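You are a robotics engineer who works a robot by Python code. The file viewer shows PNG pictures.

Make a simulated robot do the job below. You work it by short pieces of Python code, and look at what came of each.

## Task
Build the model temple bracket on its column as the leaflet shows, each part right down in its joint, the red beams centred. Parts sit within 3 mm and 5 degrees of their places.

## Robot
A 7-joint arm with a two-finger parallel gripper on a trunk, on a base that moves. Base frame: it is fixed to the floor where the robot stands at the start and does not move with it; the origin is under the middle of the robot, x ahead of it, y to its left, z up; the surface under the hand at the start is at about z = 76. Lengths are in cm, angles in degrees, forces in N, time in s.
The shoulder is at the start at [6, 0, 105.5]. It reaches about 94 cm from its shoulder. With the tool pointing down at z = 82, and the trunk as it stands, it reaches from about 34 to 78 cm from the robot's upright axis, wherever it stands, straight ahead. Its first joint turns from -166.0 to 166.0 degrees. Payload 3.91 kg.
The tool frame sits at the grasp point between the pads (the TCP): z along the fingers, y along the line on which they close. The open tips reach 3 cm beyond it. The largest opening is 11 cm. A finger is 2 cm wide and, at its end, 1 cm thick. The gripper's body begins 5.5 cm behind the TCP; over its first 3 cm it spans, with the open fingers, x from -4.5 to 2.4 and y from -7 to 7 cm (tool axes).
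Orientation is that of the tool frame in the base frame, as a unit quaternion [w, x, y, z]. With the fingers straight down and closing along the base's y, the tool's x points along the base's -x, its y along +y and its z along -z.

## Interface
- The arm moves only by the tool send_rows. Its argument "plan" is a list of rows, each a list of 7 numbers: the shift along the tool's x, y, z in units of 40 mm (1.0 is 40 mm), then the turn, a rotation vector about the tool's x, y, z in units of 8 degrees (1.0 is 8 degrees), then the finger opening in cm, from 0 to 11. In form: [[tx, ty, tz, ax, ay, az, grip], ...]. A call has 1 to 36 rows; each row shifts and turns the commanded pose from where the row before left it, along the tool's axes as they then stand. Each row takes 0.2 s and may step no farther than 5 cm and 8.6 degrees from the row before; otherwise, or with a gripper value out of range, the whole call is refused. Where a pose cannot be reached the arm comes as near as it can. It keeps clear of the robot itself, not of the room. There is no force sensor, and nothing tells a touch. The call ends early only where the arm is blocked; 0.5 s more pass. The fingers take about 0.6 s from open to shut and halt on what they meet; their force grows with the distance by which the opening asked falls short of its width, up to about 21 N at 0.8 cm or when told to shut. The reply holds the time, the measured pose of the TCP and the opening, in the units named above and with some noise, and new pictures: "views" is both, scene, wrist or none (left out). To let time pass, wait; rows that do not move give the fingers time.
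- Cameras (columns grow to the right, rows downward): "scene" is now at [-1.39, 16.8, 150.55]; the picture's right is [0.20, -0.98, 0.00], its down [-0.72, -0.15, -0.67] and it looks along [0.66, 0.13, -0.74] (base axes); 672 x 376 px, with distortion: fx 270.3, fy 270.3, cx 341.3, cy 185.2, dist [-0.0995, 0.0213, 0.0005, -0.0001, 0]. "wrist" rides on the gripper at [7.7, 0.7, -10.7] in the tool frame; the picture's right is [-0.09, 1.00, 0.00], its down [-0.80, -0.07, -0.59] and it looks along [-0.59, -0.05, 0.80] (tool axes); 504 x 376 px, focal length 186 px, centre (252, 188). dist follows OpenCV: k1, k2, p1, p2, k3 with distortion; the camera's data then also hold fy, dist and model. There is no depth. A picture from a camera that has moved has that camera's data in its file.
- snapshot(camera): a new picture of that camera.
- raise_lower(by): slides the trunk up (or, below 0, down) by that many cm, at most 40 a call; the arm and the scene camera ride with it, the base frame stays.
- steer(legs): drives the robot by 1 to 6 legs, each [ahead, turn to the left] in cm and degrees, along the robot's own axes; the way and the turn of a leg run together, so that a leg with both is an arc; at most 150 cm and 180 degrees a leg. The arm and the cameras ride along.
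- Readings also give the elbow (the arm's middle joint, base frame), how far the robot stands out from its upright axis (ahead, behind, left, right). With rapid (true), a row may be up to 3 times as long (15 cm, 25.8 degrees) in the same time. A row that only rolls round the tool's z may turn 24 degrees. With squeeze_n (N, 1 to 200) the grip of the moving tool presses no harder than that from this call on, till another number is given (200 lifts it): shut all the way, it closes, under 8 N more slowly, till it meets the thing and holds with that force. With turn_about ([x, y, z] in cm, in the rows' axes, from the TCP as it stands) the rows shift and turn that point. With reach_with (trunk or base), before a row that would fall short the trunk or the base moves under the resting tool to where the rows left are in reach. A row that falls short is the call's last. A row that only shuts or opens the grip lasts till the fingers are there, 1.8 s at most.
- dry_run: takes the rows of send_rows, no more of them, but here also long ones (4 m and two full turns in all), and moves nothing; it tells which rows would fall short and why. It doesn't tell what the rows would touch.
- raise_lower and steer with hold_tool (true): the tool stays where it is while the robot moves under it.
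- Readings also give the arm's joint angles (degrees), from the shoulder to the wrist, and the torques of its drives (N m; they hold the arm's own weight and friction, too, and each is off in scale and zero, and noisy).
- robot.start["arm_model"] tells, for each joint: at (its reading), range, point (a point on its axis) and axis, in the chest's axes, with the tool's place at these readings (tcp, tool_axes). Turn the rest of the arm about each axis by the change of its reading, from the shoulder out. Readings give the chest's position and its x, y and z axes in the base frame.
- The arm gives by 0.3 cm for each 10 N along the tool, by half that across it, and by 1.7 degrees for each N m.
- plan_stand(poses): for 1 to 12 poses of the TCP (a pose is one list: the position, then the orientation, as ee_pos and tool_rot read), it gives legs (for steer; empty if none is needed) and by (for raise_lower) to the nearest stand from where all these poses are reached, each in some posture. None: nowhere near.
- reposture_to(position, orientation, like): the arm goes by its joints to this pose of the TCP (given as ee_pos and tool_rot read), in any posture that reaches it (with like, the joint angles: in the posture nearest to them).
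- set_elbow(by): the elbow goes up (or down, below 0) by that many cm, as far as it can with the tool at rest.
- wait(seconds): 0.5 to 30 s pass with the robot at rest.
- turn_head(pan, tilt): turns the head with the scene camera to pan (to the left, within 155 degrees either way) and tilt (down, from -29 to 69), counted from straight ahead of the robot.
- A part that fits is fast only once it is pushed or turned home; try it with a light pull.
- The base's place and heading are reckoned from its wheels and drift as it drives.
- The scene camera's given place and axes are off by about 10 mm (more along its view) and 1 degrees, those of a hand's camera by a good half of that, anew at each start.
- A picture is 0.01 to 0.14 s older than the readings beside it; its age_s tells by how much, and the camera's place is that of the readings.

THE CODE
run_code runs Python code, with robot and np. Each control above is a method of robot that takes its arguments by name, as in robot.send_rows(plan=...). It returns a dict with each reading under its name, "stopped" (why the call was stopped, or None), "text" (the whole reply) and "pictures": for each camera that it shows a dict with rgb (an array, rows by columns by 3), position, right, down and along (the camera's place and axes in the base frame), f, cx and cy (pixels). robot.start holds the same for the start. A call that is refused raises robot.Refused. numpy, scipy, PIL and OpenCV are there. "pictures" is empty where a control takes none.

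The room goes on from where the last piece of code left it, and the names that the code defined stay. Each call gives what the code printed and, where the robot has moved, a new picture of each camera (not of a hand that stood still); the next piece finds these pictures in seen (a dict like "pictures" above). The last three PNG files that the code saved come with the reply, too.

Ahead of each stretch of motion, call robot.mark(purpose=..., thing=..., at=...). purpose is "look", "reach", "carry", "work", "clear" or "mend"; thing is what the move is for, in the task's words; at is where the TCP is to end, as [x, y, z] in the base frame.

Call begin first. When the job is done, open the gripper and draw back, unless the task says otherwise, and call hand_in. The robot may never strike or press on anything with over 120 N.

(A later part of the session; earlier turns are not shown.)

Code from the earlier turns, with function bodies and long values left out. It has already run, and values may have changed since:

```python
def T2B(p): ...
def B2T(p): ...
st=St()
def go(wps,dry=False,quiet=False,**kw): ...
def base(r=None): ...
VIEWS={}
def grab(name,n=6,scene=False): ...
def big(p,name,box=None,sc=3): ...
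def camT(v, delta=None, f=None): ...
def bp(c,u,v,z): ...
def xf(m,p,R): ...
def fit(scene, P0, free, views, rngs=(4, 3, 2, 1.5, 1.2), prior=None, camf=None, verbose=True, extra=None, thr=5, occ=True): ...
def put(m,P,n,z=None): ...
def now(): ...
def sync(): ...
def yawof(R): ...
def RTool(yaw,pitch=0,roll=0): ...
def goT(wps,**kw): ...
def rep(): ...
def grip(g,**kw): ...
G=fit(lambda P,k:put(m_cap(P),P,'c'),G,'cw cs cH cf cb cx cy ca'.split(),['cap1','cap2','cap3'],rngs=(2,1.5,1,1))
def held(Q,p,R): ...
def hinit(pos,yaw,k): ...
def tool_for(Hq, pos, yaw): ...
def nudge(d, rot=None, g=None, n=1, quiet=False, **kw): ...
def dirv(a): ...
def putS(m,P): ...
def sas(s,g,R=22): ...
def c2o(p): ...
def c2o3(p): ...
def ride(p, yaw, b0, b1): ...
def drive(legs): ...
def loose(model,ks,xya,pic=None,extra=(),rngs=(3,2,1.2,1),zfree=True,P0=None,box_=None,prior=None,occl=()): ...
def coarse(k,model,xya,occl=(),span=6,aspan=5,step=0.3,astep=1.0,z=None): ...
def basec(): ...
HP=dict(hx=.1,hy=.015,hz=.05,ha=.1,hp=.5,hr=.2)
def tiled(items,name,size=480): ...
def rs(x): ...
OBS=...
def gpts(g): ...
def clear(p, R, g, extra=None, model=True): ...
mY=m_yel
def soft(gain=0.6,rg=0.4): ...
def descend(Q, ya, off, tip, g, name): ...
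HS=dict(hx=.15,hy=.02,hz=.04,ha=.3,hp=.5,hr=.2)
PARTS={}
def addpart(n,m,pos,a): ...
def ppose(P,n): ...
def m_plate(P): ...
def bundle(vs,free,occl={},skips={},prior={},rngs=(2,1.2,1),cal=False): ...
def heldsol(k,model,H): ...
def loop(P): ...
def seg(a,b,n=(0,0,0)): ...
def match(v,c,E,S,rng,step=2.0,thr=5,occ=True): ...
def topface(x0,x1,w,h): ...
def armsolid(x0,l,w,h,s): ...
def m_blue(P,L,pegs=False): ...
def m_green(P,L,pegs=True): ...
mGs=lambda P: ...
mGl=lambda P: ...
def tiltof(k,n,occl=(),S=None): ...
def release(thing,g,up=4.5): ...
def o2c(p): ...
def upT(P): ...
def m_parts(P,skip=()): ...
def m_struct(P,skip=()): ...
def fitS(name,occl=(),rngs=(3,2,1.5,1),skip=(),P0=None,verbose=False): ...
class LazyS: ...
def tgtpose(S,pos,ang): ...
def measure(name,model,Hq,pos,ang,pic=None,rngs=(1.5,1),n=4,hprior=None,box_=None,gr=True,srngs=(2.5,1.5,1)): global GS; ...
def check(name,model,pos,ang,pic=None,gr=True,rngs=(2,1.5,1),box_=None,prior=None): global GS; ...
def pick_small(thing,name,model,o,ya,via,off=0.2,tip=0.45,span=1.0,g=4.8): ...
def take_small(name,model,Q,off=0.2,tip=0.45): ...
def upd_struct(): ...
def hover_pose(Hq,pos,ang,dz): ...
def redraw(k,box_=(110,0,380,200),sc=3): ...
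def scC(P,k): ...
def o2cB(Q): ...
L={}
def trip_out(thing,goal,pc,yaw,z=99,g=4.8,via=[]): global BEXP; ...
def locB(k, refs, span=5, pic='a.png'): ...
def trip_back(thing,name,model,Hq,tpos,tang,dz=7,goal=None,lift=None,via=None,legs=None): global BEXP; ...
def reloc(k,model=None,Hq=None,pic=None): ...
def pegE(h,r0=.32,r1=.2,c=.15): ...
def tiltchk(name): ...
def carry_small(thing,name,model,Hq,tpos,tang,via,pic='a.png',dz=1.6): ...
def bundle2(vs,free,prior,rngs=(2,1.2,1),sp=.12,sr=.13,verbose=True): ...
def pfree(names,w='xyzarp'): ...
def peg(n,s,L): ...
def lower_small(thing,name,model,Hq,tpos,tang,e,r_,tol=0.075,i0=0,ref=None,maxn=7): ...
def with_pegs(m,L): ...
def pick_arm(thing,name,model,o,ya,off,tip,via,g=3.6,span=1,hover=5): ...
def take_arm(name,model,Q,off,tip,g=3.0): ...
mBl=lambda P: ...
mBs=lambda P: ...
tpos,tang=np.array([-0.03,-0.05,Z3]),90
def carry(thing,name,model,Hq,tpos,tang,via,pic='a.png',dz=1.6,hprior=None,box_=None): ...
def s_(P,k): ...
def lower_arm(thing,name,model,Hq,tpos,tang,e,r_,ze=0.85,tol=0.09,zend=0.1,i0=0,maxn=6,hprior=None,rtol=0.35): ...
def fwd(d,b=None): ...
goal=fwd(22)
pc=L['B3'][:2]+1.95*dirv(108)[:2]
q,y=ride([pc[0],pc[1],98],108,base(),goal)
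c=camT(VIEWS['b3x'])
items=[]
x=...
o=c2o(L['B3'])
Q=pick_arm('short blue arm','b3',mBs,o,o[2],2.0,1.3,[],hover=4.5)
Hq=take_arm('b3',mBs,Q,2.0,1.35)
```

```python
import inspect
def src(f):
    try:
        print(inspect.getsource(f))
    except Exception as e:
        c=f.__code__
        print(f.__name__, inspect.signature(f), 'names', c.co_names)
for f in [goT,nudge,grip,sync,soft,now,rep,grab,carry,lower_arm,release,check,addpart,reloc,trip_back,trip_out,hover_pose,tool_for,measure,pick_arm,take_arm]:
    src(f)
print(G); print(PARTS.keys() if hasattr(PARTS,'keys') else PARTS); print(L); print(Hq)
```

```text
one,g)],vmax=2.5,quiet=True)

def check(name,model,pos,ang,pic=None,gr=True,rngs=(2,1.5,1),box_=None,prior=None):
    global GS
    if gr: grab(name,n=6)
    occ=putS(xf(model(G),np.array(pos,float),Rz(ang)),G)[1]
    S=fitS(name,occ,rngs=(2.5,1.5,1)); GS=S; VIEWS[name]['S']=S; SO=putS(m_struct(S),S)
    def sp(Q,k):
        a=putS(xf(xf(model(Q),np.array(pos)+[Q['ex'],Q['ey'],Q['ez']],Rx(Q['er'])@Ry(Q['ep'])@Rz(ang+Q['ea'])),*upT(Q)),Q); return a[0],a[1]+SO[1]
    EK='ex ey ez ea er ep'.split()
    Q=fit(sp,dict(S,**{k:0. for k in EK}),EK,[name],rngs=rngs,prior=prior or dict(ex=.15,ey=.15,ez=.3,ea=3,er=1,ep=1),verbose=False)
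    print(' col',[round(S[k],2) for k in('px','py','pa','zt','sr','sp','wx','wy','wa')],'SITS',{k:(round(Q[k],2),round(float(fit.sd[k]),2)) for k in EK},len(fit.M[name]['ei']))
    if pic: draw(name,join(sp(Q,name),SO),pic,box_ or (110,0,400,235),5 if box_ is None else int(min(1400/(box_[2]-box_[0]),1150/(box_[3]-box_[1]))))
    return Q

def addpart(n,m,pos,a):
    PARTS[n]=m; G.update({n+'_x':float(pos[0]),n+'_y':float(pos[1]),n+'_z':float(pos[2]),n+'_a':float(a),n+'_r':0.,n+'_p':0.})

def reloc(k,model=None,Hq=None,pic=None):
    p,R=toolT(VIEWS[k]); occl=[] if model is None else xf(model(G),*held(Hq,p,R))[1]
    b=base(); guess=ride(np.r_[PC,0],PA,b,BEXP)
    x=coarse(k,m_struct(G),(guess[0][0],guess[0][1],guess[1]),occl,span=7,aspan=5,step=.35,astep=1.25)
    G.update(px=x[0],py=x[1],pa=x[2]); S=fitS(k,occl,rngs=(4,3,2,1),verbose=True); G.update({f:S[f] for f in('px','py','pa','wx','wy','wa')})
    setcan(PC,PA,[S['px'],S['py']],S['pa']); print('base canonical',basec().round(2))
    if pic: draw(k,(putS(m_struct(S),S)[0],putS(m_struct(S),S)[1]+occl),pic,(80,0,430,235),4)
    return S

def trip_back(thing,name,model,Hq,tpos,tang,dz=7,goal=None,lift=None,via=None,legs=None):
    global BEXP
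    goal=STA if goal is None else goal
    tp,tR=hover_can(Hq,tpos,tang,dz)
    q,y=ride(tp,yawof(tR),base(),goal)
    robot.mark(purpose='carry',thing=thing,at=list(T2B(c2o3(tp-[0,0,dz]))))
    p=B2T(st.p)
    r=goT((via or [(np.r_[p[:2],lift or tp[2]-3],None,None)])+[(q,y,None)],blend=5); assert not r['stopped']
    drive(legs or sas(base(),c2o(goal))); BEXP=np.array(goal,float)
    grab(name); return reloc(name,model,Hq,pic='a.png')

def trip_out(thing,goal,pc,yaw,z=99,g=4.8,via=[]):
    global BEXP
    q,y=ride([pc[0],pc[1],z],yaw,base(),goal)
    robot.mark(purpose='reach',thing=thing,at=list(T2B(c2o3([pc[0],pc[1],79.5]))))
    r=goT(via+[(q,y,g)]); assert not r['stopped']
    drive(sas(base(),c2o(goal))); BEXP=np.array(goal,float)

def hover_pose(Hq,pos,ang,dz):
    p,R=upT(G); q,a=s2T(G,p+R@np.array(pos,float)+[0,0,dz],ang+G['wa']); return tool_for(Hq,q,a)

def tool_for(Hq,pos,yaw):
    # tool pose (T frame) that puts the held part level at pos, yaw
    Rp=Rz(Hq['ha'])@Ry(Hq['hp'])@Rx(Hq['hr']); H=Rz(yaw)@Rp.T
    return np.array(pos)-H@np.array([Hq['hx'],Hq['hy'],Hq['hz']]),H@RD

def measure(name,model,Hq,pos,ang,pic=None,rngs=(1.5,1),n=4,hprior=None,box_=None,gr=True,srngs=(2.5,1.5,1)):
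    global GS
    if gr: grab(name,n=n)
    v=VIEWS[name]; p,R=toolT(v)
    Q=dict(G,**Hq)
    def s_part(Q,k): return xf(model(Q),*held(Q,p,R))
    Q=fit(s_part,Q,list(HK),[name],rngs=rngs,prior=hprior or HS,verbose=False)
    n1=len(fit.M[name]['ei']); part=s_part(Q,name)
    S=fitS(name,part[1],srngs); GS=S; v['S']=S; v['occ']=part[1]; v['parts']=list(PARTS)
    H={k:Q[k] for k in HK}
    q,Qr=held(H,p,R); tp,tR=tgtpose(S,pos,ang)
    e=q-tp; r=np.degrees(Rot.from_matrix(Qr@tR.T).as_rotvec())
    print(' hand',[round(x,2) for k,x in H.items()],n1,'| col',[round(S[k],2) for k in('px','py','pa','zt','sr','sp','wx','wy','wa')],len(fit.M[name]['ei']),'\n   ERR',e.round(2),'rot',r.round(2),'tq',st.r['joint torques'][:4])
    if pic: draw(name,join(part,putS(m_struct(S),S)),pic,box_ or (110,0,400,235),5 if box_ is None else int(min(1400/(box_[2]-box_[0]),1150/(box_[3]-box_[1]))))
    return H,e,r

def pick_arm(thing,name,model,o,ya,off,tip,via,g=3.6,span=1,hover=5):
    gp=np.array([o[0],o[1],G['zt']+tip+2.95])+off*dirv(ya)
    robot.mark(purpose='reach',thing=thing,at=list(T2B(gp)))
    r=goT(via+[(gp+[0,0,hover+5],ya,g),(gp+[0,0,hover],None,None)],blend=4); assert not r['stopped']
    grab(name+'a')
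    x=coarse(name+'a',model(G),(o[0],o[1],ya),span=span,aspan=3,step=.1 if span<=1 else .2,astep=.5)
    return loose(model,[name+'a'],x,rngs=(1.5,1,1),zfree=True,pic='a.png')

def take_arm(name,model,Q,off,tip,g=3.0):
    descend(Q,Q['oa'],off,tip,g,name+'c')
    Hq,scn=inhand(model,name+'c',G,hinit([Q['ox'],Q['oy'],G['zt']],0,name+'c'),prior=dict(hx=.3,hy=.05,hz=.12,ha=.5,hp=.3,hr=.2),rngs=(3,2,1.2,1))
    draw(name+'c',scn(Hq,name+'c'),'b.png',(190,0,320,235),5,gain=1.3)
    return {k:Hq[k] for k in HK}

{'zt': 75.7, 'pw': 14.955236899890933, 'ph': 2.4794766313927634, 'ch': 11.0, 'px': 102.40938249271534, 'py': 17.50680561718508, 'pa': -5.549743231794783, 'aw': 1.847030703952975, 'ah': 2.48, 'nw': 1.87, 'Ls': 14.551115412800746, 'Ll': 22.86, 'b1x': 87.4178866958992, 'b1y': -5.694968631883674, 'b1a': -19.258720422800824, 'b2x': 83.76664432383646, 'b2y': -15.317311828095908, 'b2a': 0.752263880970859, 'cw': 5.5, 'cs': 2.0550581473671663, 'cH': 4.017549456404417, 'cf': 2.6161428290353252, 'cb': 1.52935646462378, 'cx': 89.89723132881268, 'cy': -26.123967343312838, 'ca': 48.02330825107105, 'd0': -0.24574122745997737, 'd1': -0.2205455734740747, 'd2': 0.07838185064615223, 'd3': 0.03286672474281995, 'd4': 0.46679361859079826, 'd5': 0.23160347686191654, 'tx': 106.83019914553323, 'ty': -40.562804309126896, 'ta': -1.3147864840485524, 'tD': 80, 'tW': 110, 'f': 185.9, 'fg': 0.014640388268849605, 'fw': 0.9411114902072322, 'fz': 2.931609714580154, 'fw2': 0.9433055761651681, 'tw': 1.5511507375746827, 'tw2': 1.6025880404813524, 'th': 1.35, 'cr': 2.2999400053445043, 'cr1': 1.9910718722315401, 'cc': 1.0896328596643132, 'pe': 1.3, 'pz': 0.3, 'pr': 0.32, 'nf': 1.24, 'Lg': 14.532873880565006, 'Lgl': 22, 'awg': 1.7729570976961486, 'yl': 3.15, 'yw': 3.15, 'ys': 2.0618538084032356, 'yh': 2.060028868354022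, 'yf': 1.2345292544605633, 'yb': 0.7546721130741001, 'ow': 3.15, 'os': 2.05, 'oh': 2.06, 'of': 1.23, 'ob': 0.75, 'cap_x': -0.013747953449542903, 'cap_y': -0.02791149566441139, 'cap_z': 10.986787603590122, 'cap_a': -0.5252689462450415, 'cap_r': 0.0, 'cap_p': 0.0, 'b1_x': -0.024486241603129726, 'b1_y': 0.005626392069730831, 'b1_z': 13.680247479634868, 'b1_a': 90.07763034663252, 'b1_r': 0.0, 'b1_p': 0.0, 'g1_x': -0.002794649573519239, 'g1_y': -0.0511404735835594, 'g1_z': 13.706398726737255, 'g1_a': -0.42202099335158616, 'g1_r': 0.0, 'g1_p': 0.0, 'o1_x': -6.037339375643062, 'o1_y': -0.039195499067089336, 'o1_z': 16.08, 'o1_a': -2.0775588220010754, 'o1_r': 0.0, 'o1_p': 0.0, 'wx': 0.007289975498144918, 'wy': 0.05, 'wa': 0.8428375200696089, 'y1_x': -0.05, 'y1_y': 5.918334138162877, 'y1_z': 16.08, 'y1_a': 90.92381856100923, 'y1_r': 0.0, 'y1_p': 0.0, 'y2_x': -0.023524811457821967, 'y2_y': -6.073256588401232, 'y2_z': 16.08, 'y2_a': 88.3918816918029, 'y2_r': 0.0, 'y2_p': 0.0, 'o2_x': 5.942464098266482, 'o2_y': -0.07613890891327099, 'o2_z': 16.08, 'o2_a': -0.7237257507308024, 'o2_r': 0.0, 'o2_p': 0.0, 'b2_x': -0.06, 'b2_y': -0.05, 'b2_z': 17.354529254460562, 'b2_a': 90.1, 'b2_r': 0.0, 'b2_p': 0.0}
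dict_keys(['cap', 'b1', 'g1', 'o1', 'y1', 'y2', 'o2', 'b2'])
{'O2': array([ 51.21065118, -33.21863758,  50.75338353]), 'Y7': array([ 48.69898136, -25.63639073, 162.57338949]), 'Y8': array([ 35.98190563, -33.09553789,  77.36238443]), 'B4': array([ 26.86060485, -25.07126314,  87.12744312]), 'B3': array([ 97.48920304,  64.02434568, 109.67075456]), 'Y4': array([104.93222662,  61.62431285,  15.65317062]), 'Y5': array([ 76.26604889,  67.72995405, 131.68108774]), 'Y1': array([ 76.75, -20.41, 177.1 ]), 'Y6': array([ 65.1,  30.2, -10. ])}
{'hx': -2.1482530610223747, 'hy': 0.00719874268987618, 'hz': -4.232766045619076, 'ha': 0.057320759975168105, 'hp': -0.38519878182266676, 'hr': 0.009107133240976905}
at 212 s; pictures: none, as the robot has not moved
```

```python
grab('c0',n=2,scene=True)
from PIL import Image
Image.fromarray(np.clip(VIEWS['c0_s']['rgb'],0,255).astype(np.uint8)).resize((1344,752),Image.LANCZOS).save('a.png')
Image.fromarray(np.clip(VIEWS['c0']['rgb'],0,255).astype(np.uint8)).resize((1008,752),Image.LANCZOS).save('b.png')
rep()
Z3=17.31
tpos=(G['o1_x'],-0.05,Z3)
tp,tR=hover_pose(Hq,tpos,90,5); print(tp,yawof(tR), B2T(st.p))
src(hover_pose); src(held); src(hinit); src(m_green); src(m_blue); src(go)
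print(HP,HS,OBS.keys() if hasattr(OBS,'keys') else OBS)
```

```text
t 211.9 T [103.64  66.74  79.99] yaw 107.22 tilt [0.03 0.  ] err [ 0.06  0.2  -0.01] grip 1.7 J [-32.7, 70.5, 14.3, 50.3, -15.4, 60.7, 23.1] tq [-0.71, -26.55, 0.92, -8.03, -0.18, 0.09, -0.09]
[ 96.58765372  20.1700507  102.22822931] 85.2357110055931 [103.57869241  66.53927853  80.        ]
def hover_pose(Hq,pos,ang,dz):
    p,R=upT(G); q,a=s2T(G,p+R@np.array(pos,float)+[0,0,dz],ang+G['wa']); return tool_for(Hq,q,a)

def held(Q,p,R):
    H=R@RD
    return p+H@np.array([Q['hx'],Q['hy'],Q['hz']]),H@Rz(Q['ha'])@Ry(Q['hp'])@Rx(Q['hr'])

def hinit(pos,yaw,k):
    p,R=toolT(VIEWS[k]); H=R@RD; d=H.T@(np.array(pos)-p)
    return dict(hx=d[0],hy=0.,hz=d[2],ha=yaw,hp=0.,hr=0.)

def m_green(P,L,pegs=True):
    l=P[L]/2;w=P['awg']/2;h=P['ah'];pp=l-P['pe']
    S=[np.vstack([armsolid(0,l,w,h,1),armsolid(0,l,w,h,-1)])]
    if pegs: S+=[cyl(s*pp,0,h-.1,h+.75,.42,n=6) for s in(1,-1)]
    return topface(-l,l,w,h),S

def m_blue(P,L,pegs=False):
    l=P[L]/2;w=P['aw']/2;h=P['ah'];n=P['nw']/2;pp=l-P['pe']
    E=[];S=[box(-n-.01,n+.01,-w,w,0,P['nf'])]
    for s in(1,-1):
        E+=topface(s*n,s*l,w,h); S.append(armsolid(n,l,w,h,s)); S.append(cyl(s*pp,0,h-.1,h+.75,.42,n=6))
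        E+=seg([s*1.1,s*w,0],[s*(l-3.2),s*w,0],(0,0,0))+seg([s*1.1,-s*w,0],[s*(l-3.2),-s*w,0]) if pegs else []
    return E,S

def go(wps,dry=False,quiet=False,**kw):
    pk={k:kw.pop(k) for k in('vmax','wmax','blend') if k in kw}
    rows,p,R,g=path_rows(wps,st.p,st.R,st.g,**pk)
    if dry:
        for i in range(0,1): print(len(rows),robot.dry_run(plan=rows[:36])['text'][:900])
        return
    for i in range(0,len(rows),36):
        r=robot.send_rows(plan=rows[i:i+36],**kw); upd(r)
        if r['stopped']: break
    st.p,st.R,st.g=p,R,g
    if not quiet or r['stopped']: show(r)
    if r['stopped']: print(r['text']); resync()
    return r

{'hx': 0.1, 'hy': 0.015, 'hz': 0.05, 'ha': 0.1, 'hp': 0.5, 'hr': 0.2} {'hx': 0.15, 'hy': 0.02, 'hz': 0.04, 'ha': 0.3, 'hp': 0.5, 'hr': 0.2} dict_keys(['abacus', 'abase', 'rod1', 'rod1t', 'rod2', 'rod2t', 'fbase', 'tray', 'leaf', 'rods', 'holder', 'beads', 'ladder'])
at 212 s; pictures: a.png, b.png
```

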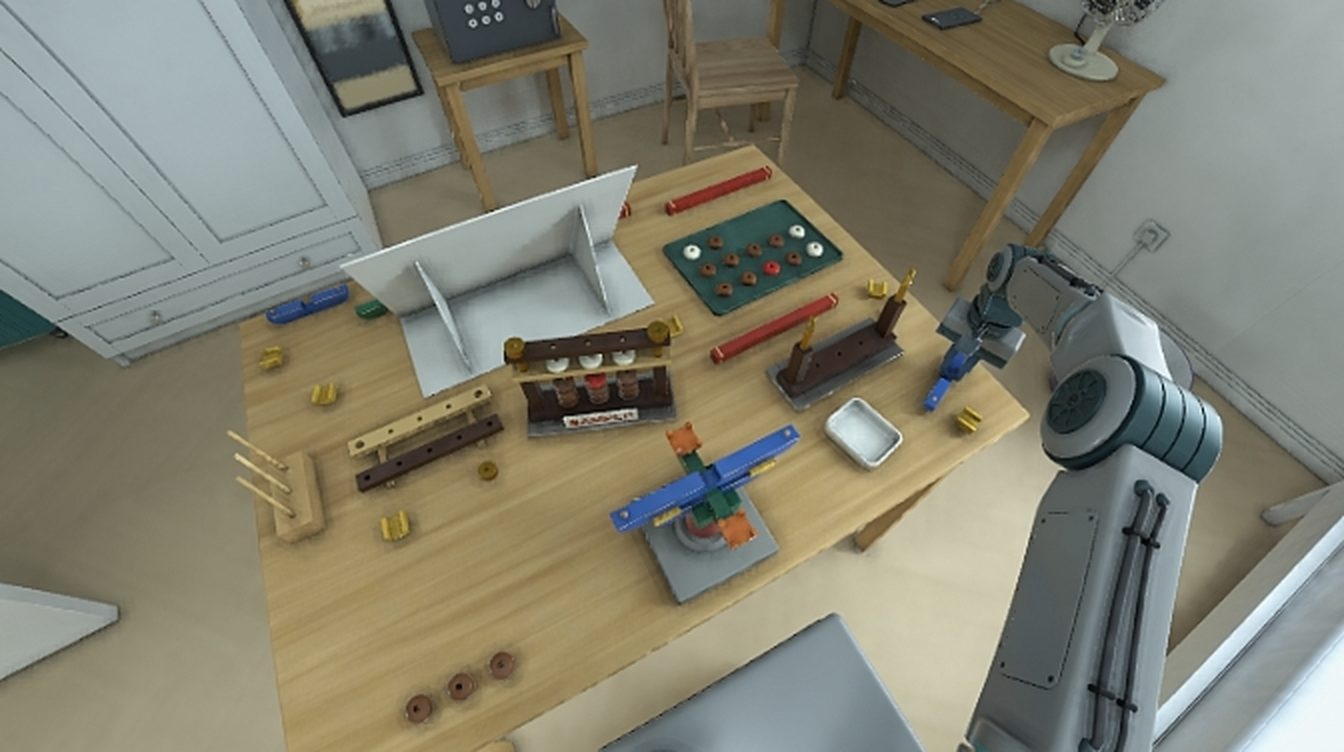

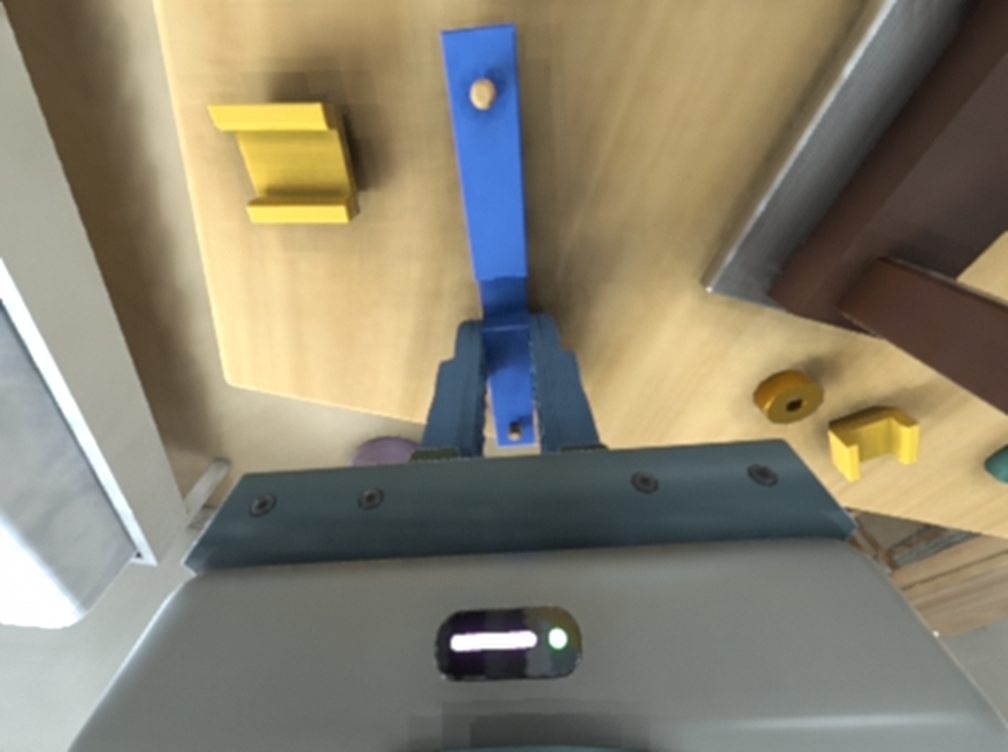

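```python
tp,tR=hover_pose(Hq,tpos,90,5.2)
robot.mark(purpose='carry',thing='short blue arm',at=list(T2B(tp-[0,0,5.2])))
p=B2T(st.p)
r=goT([(np.r_[p[:2],101],None,None),(tp+[0,0,0],tR,None)],blend=8); assert not r['stopped']
grab('b3h'); S=reloc('b3h',mBs,Hq,pic='a.png')
```

```text
t 216.4 T [ 96.53  20.19 102.7 ] yaw 85.35 tilt [-0.24 -0.52] err [-0.06  0.02  0.27] grip 1.7 J [-64.1, 19.5, 20.4, 106.5, -7.4, 55.2, 87.3] tq [-1.48, -15.31, 1.02, -7.78, -0.17, 0.01, -0.05]
coarse [  5.86 102.76  17.35  -6.05]
px=102.577(0.03) py=17.204(0.02) pa=-5.672(0.51) zt=75.625(0.03) sr=-0.160(0.12) sp=-0.351(0.14) wx=0.007(0.03) wy=0.071(0.03) wa=0.918(0.51)
   {'b3h': (469, 0.41)}
CAN -2.62 [4.11 4.78]
base canonical [137.     4.88  87.52]
at 216 s; pictures: scene, wrist, a.png
```

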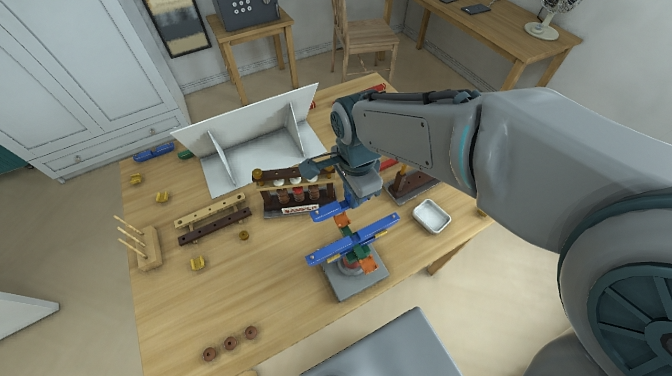

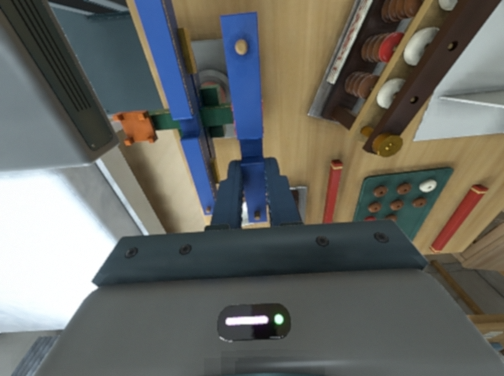

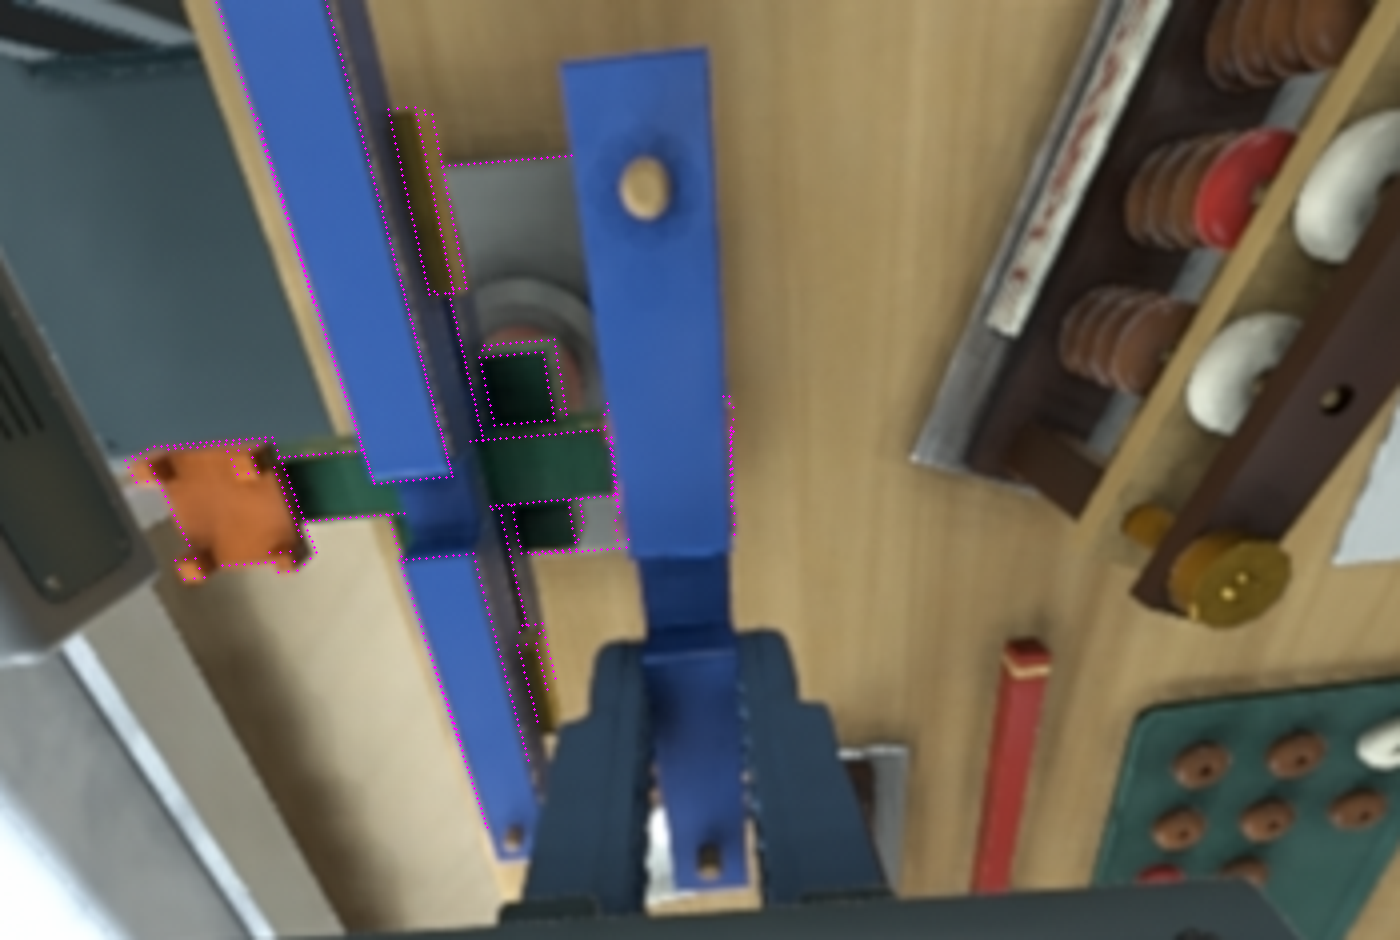

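```python
sync()
H,e,r_=carry('short blue arm','b3m',mBs,Hq,tpos,90,via=[],dz=1.5) if False else (None,None,None)
tp,tR=hover_pose(Hq,tpos,90,1.5)
robot.mark(purpose='carry',thing='short blue arm',at=list(T2B(tp-[0,0,1.5])))
r=goT([(tp,tR,None)],vmax=2); assert not r['stopped']
H,e,r_=measure('b3m',mBs,Hq,tpos,90,'a.png',srngs=(4,2.5,1.5,1),hprior=HP)
```

```text
t 217.4 T [96.83 20.02 98.51] yaw 85.50 tilt [ 0.16 -0.05] err [ 0.07  0.13 -0.22] grip 1.7 J [-65.3, 22.5, 19.4, 109.9, -9.5, 49.2, 89.3] tq [-0.49, -16.41, 0.25, -6.96, -0.18, -0.07, 0.0]
 hand [-2.14, 0.01, -4.23, 0.08, -0.6, 0.01] 180 | col [102.47, 17.25, -4.91, 75.83, 0.22, -0.1, 0.01, 0.06, 0.52] 510 
   ERR [0.21 0.17 1.14] rot [ 0.33 -0.09 -0.04] tq [-0.49, -16.41, 0.25, -6.96]
at 217 s; pictures: scene, wrist, a.png
```

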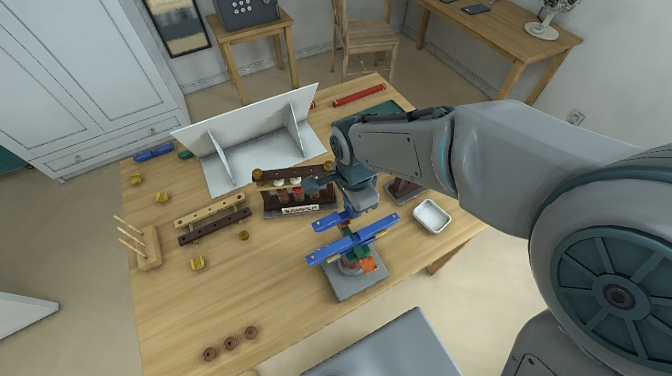

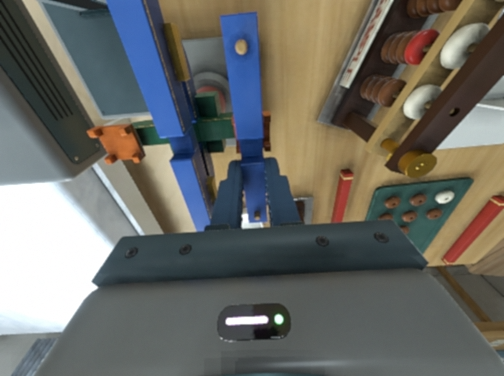

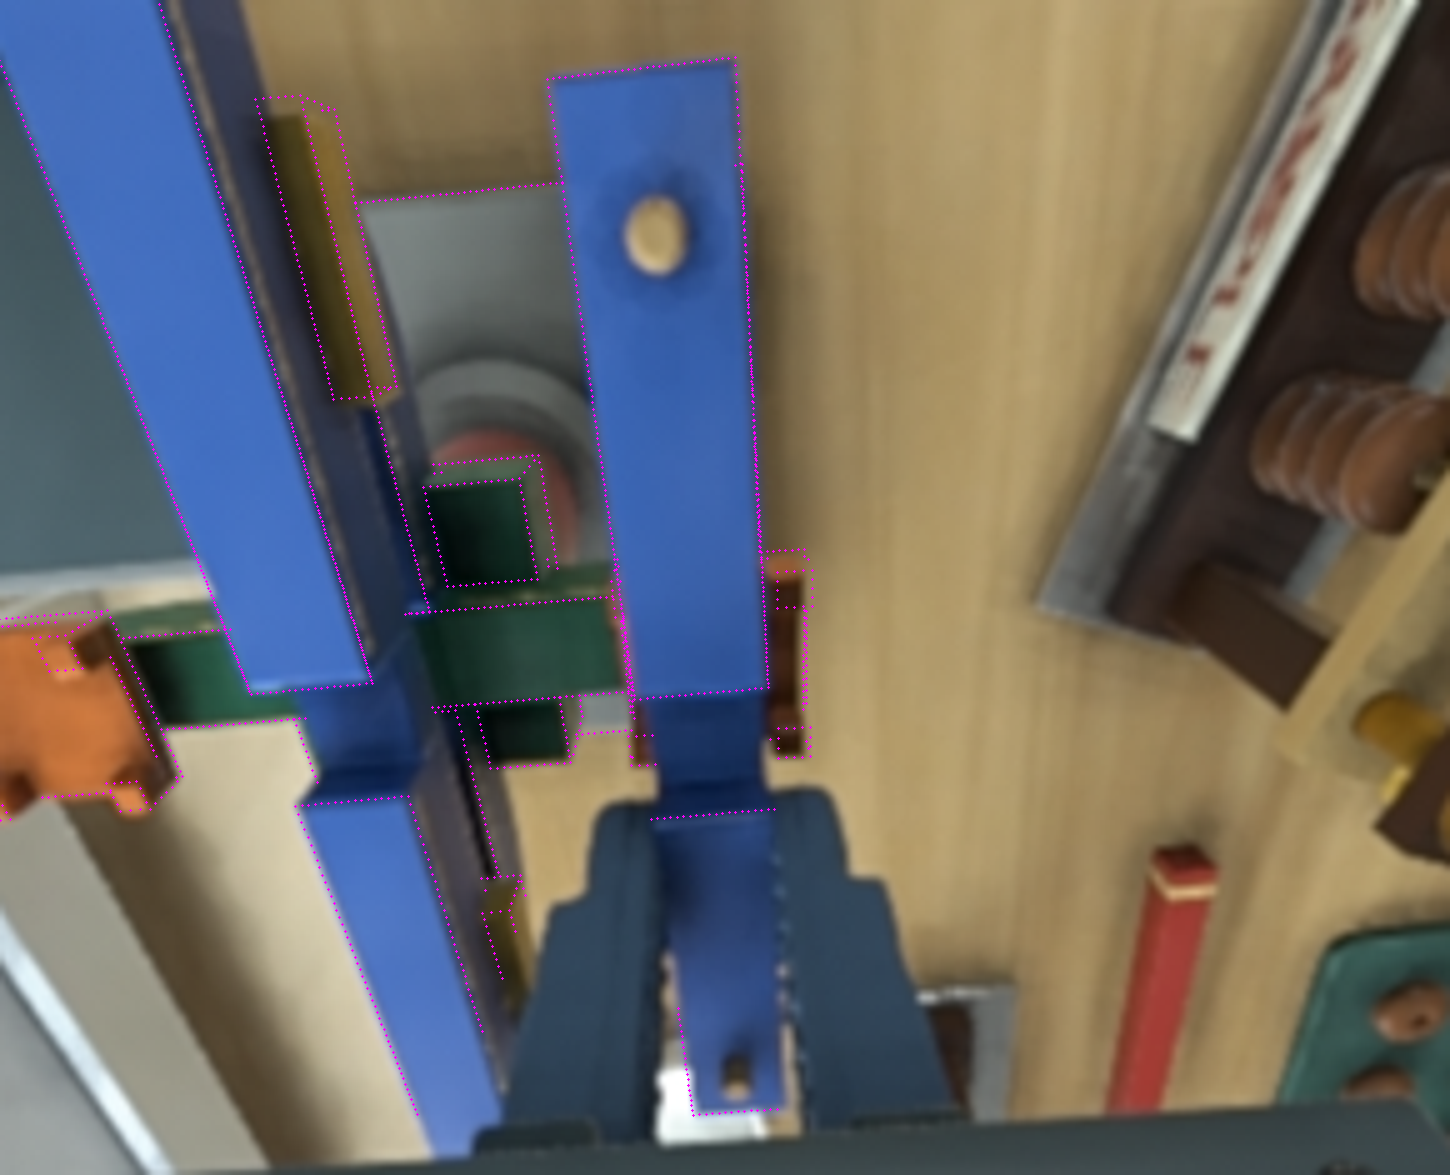

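```python
ok,e,r_=lower_arm('short blue arm','b3l',mBs,Hq,tpos,90,e,r_,ze=0.85)
print(ok)
k=[k for k in VIEWS if k.startswith('b3l')][-1]
H,e,r_=measure(k,mBs,Hq,tpos,90,'a.png',gr=False,hprior=HP)
```

```text
hand [-2.14, 0.01, -4.23, 0.06, -0.62, 0.02] 181 | col [102.45, 17.18, -5.27, 75.88, 0.24, 0.05, 0.03, 0.06, 0.78] 502 
   ERR [0.09 0.02 0.95] rot [ 0.33 -0.28 -0.08] tq [-0.65, -15.65, 0.18, -6.6]
   tilt [ 0.3 -0.1] 510
 hand [-2.14, 0.0, -4.23, 0.04, -0.58, 0.04] 179 | col [102.41, 17.24, -5.35, 75.82, 0.36, 0.13, 0.06, 0.05, 0.91] 519 
   ERR [0.02 0.04 0.51] rot [ 0.21 -0.27 -0.15] tq [-0.97, -15.47, 0.28, -7.34]
   tilt [ 0.4 -0. ] 522
 hand [-2.14, 0.0, -4.23, 0.04, -0.57, 0.04] 180 | col [102.4, 17.32, -4.99, 75.83, 0.2, 0.17, 0.06, 0.04, 0.61] 529 
   ERR [0.02 0.   0.06] rot [ 0.32 -0.31 -0.08] tq [-1.11, -14.97, 0.6, -7.59]
   tilt [-0.  0.] 530
True
 hand [-2.14, 0.0, -4.23, 0.04, -0.57, 0.04] 180 | col [102.4, 17.32, -4.99, 75.83, 0.2, 0.17, 0.06, 0.04, 0.61] 529 
   ERR [0.02 0.   0.06] rot [ 0.32 -0.31 -0.08] tq [-1.11, -14.97, 0.6, -7.59]
at 219 s; pictures: scene, wrist, a.png
```

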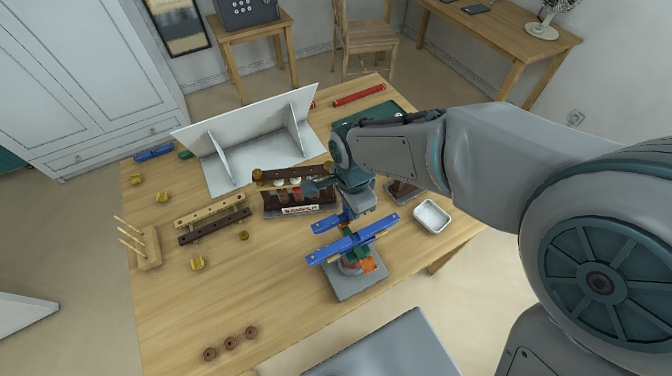

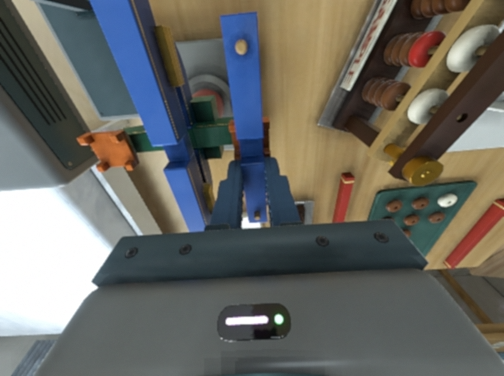

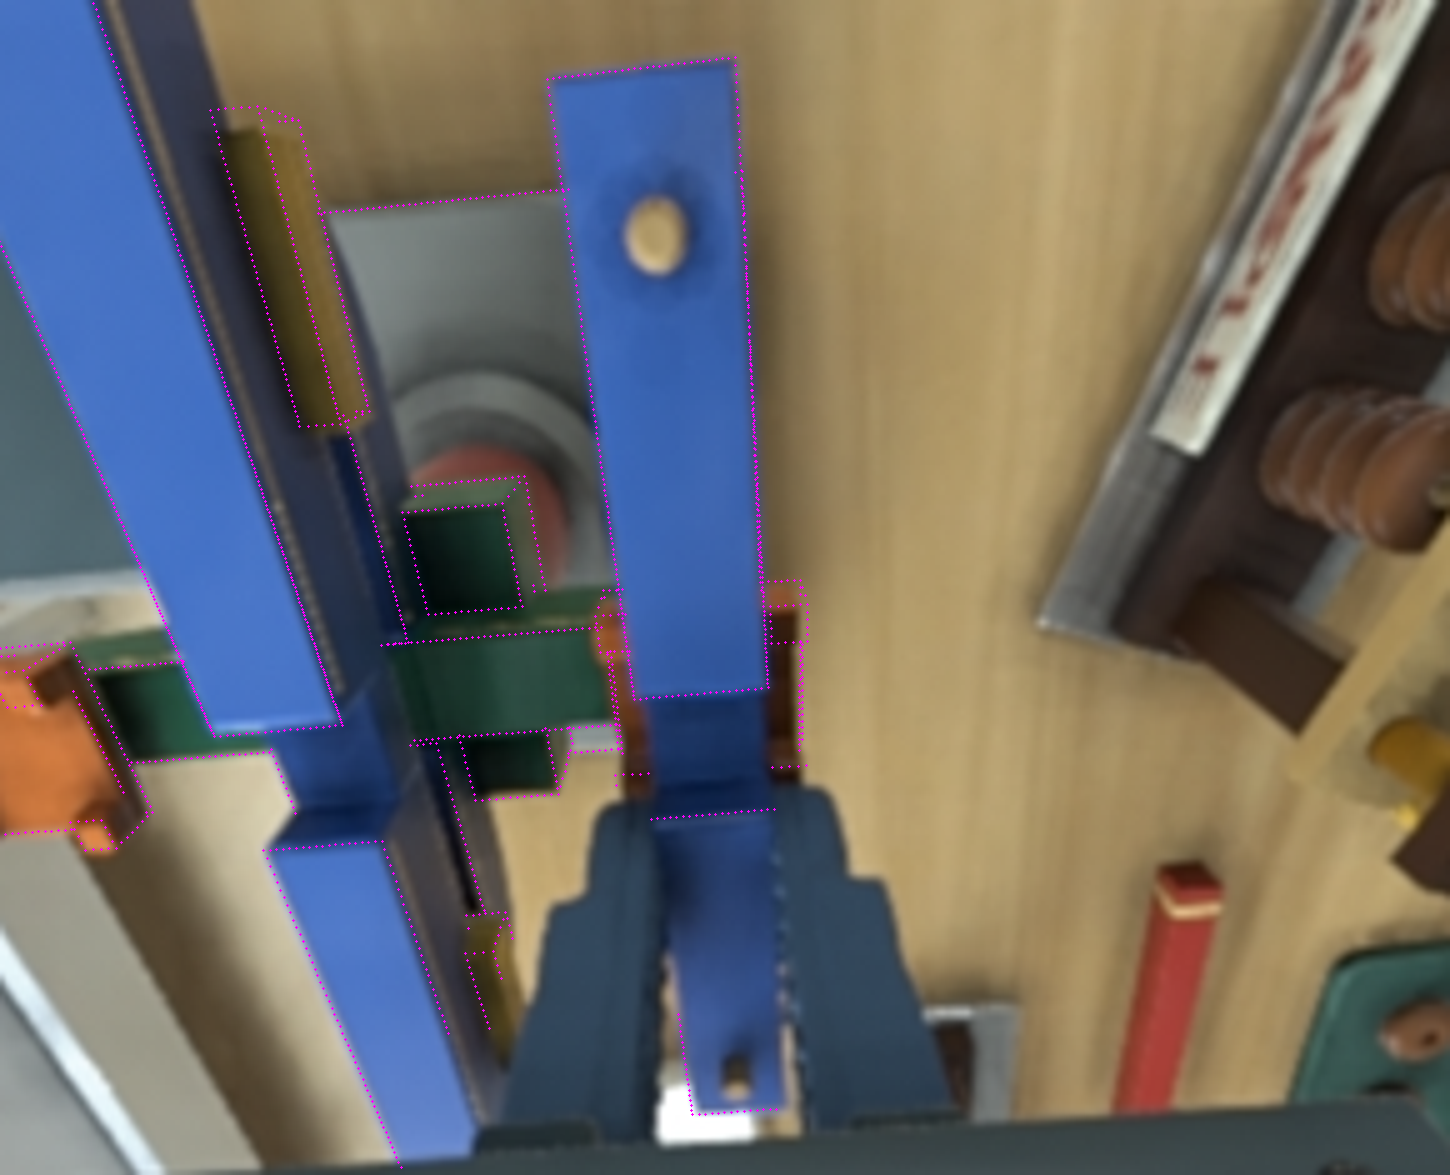

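```python
release('short blue arm',3.0,up=4.5)
Q=check('b3k',mBs,tpos,90,pic='a.png'); print(tiltchk('b3k'))
```

```text
col [102.49, 17.28, -5.32, 75.83, 0.06, -0.09, 0.05, 0.06, 0.54] SITS {'ex': (-0.02, 0.04), 'ey': (-0.05, 0.02), 'ez': (0.19, 0.04), 'ea': (-0.2, 0.1), 'er': (0.02, 0.43), 'ep': (0.1, 0.95)} 178
(array([ 0.17490507, -0.30363229]), 471)
at 221 s; pictures: scene, wrist, a.png
```

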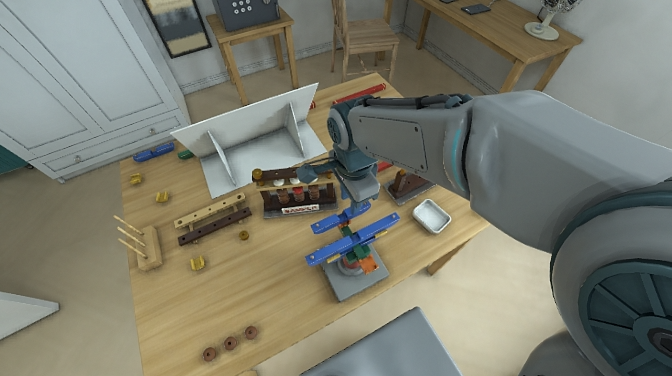

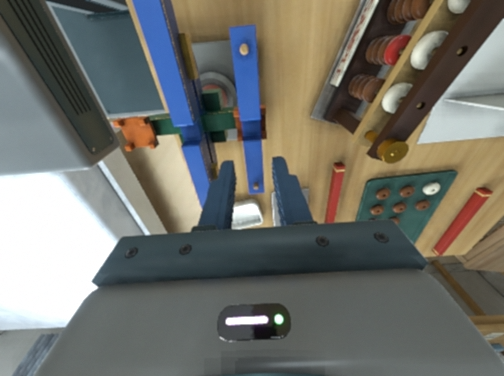

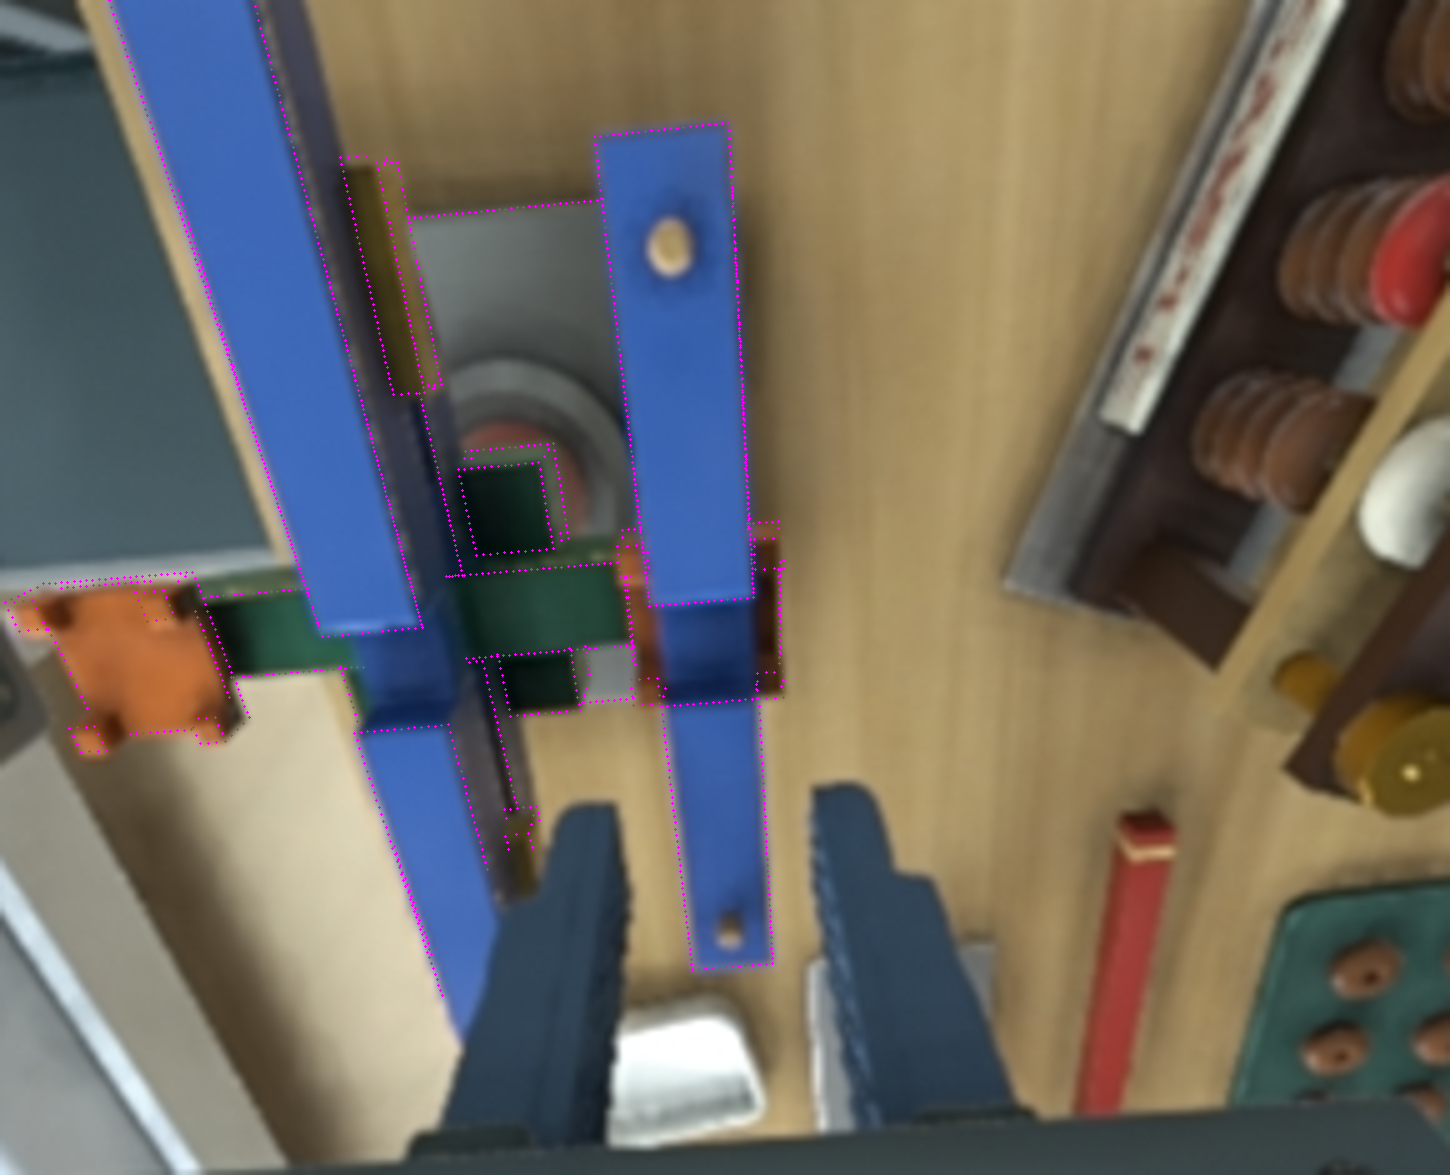

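```python
addpart('b3',mBs,(tpos[0]-0.02,tpos[1]-0.03,Z3+0.05),89.9)
def partfit(view,names,keys='xyza',rngs=(2,1.5,1),prior_=None,S=None):
    S=S or fitS(view,VIEWS[view].get('occ',()),rngs=(2,1.5,1))
    out={}
    for n in names:
        others=putS(m_struct(S,skip=(n,)),S)[1]+list(VIEWS[view].get('occ',()))
        def sp(Q,k):
            a=putS(xf(xf(PARTS[n](Q),*ppose(Q,n)),*upT(Q)),Q); return a[0],a[1]+others
        pr={n+'_x':.15,n+'_y':.15,n+'_z':.3,n+'_a':3,n+'_r':1,n+'_p':1}
        Q=fit(sp,dict(S),[n+'_'+k for k in keys],[view],rngs=rngs,prior={n+'_'+k:pr[n+'_'+k] for k in keys},verbose=False)
        print(n,{k:(round(Q[n+'_'+k],2),round(float(fit.sd[n+'_'+k]),2)) for k in keys},len(fit.M[view]['ei'])); out[n]=Q
    return out
_=partfit('b3k',['b2','b3','g1','o1','o2','y2'],'xyzarp')
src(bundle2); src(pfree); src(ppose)
```

```text
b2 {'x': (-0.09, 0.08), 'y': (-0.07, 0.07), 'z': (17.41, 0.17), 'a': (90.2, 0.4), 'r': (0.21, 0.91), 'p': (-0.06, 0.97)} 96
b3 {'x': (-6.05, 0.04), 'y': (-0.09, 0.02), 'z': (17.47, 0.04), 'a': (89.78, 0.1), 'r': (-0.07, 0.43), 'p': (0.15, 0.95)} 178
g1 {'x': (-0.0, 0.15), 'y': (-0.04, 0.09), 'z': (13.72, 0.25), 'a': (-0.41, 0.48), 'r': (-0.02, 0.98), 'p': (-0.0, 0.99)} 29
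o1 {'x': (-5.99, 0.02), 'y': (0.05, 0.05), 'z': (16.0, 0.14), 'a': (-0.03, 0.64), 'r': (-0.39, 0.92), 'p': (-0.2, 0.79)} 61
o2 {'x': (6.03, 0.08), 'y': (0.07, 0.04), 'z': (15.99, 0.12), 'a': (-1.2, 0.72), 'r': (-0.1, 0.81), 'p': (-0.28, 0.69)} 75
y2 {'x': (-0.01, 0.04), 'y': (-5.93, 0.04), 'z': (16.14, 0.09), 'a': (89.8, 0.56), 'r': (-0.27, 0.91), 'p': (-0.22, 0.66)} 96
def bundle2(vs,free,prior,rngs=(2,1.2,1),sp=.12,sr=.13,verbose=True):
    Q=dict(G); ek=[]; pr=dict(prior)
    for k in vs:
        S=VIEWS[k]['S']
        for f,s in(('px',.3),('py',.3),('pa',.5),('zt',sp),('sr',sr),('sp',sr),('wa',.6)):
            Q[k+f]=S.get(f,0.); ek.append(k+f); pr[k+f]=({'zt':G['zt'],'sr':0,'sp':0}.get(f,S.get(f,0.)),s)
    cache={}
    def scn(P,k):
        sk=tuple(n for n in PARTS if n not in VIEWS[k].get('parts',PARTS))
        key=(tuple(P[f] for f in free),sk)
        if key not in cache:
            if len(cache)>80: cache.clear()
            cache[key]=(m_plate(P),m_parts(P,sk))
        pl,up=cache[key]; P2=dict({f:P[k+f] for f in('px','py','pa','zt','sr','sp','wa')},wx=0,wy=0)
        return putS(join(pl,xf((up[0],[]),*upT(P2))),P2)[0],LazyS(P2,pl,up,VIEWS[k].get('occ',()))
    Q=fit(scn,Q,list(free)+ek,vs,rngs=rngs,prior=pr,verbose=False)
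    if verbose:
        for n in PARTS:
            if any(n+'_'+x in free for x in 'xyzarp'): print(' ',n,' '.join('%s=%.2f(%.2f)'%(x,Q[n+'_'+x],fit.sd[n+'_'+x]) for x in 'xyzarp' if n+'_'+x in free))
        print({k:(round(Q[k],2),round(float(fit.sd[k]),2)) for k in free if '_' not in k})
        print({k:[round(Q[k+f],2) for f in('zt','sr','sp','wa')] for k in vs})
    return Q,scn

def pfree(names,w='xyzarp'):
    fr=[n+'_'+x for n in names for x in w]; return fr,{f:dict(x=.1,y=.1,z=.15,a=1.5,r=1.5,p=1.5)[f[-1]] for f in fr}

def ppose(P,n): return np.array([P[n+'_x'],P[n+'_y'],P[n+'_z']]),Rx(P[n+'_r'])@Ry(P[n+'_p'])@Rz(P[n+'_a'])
at 221 s; pictures: none, as the robot has not moved
```

```python
G.update(b3_x=-6.04,b3_y=-0.08,b3_z=17.42,b3_a=89.8,o1_y=0.0,o1_a=-0.5,o1_x=-6.02,o2_y=0.0,o2_x=5.98,y2_y=-6.0,y2_a=89.3)
VIEWS['b3k']['parts']=list(PARTS)
lf=np.array(OBS['leaf']); print(lf.shape, lf.min(0), lf.max(0))
for z in(76,80,85,90,95,100): 
    m=np.abs(lf[:,2]-z)<0.7; print(z,lf[m].min(0).round(1),lf[m].max(0).round(1))
print(clear(np.array([26.9,-23,80]),RTool(87),3.6,model=False))
for y in(-7.5,-1.5): print(clear(np.array([34.5,y,80]),RTool(88),3.6,model=False))
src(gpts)
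print(sas(base(),c2o((22,-68.5,-1.3))))
print(robot.start['text'][:1500])
```

```text
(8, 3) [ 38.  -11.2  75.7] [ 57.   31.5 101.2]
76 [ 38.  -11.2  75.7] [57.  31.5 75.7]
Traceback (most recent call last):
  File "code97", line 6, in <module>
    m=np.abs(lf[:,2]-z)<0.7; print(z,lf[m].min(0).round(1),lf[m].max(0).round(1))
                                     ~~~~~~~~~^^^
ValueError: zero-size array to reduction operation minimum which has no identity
at 221 s; pictures: none, as the robot has not moved
```

```python
print(lf)
print(clear(np.array([26.9,-23,80]),RTool(87),3.6,model=False))
for y in(-7.5,-1.5): print(clear(np.array([34.5,y,80]),RTool(88),3.6,model=False))
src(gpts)
print(sas(base(),c2o((22,-68.5,-1.3))))
print(st.r['text'][:1500])
print([k for k in VIEWS])
```

```text
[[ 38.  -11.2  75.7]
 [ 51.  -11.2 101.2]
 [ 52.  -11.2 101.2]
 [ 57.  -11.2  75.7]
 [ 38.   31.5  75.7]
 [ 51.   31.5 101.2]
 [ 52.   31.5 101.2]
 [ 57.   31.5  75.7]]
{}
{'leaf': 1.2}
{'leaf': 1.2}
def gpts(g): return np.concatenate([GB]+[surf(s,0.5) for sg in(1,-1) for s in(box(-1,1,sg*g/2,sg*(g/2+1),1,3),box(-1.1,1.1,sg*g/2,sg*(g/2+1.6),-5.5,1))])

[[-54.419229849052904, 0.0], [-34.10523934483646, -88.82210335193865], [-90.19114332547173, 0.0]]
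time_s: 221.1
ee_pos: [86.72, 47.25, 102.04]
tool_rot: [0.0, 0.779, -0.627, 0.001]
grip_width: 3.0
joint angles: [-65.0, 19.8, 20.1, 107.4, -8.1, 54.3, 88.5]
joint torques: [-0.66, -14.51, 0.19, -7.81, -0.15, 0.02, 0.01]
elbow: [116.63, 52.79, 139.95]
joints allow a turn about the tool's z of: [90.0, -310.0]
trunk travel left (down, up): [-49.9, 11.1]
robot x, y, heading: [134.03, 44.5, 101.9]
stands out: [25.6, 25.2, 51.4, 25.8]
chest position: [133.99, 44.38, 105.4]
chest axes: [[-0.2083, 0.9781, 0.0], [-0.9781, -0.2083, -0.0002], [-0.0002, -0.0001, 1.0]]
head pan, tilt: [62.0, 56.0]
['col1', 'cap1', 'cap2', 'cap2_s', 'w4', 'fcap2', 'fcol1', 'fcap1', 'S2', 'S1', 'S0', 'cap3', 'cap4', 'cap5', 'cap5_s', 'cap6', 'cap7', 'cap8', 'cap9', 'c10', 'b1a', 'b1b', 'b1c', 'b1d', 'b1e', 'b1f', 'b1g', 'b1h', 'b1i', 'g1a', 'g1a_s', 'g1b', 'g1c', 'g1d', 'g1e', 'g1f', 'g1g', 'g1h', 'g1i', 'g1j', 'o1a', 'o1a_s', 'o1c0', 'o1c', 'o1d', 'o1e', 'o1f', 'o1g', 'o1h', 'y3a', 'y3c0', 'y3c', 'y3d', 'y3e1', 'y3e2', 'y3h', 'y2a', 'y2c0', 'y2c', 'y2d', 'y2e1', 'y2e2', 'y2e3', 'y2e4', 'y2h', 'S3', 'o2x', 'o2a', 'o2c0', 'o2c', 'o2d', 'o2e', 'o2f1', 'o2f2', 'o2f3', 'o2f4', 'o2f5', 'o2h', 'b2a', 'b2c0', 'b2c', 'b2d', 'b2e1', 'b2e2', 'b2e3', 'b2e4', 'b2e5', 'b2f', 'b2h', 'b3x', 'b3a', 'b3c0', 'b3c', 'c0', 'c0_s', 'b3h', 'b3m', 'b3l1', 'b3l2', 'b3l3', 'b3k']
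at 221 s; pictures: none, as the robot has not moved
```

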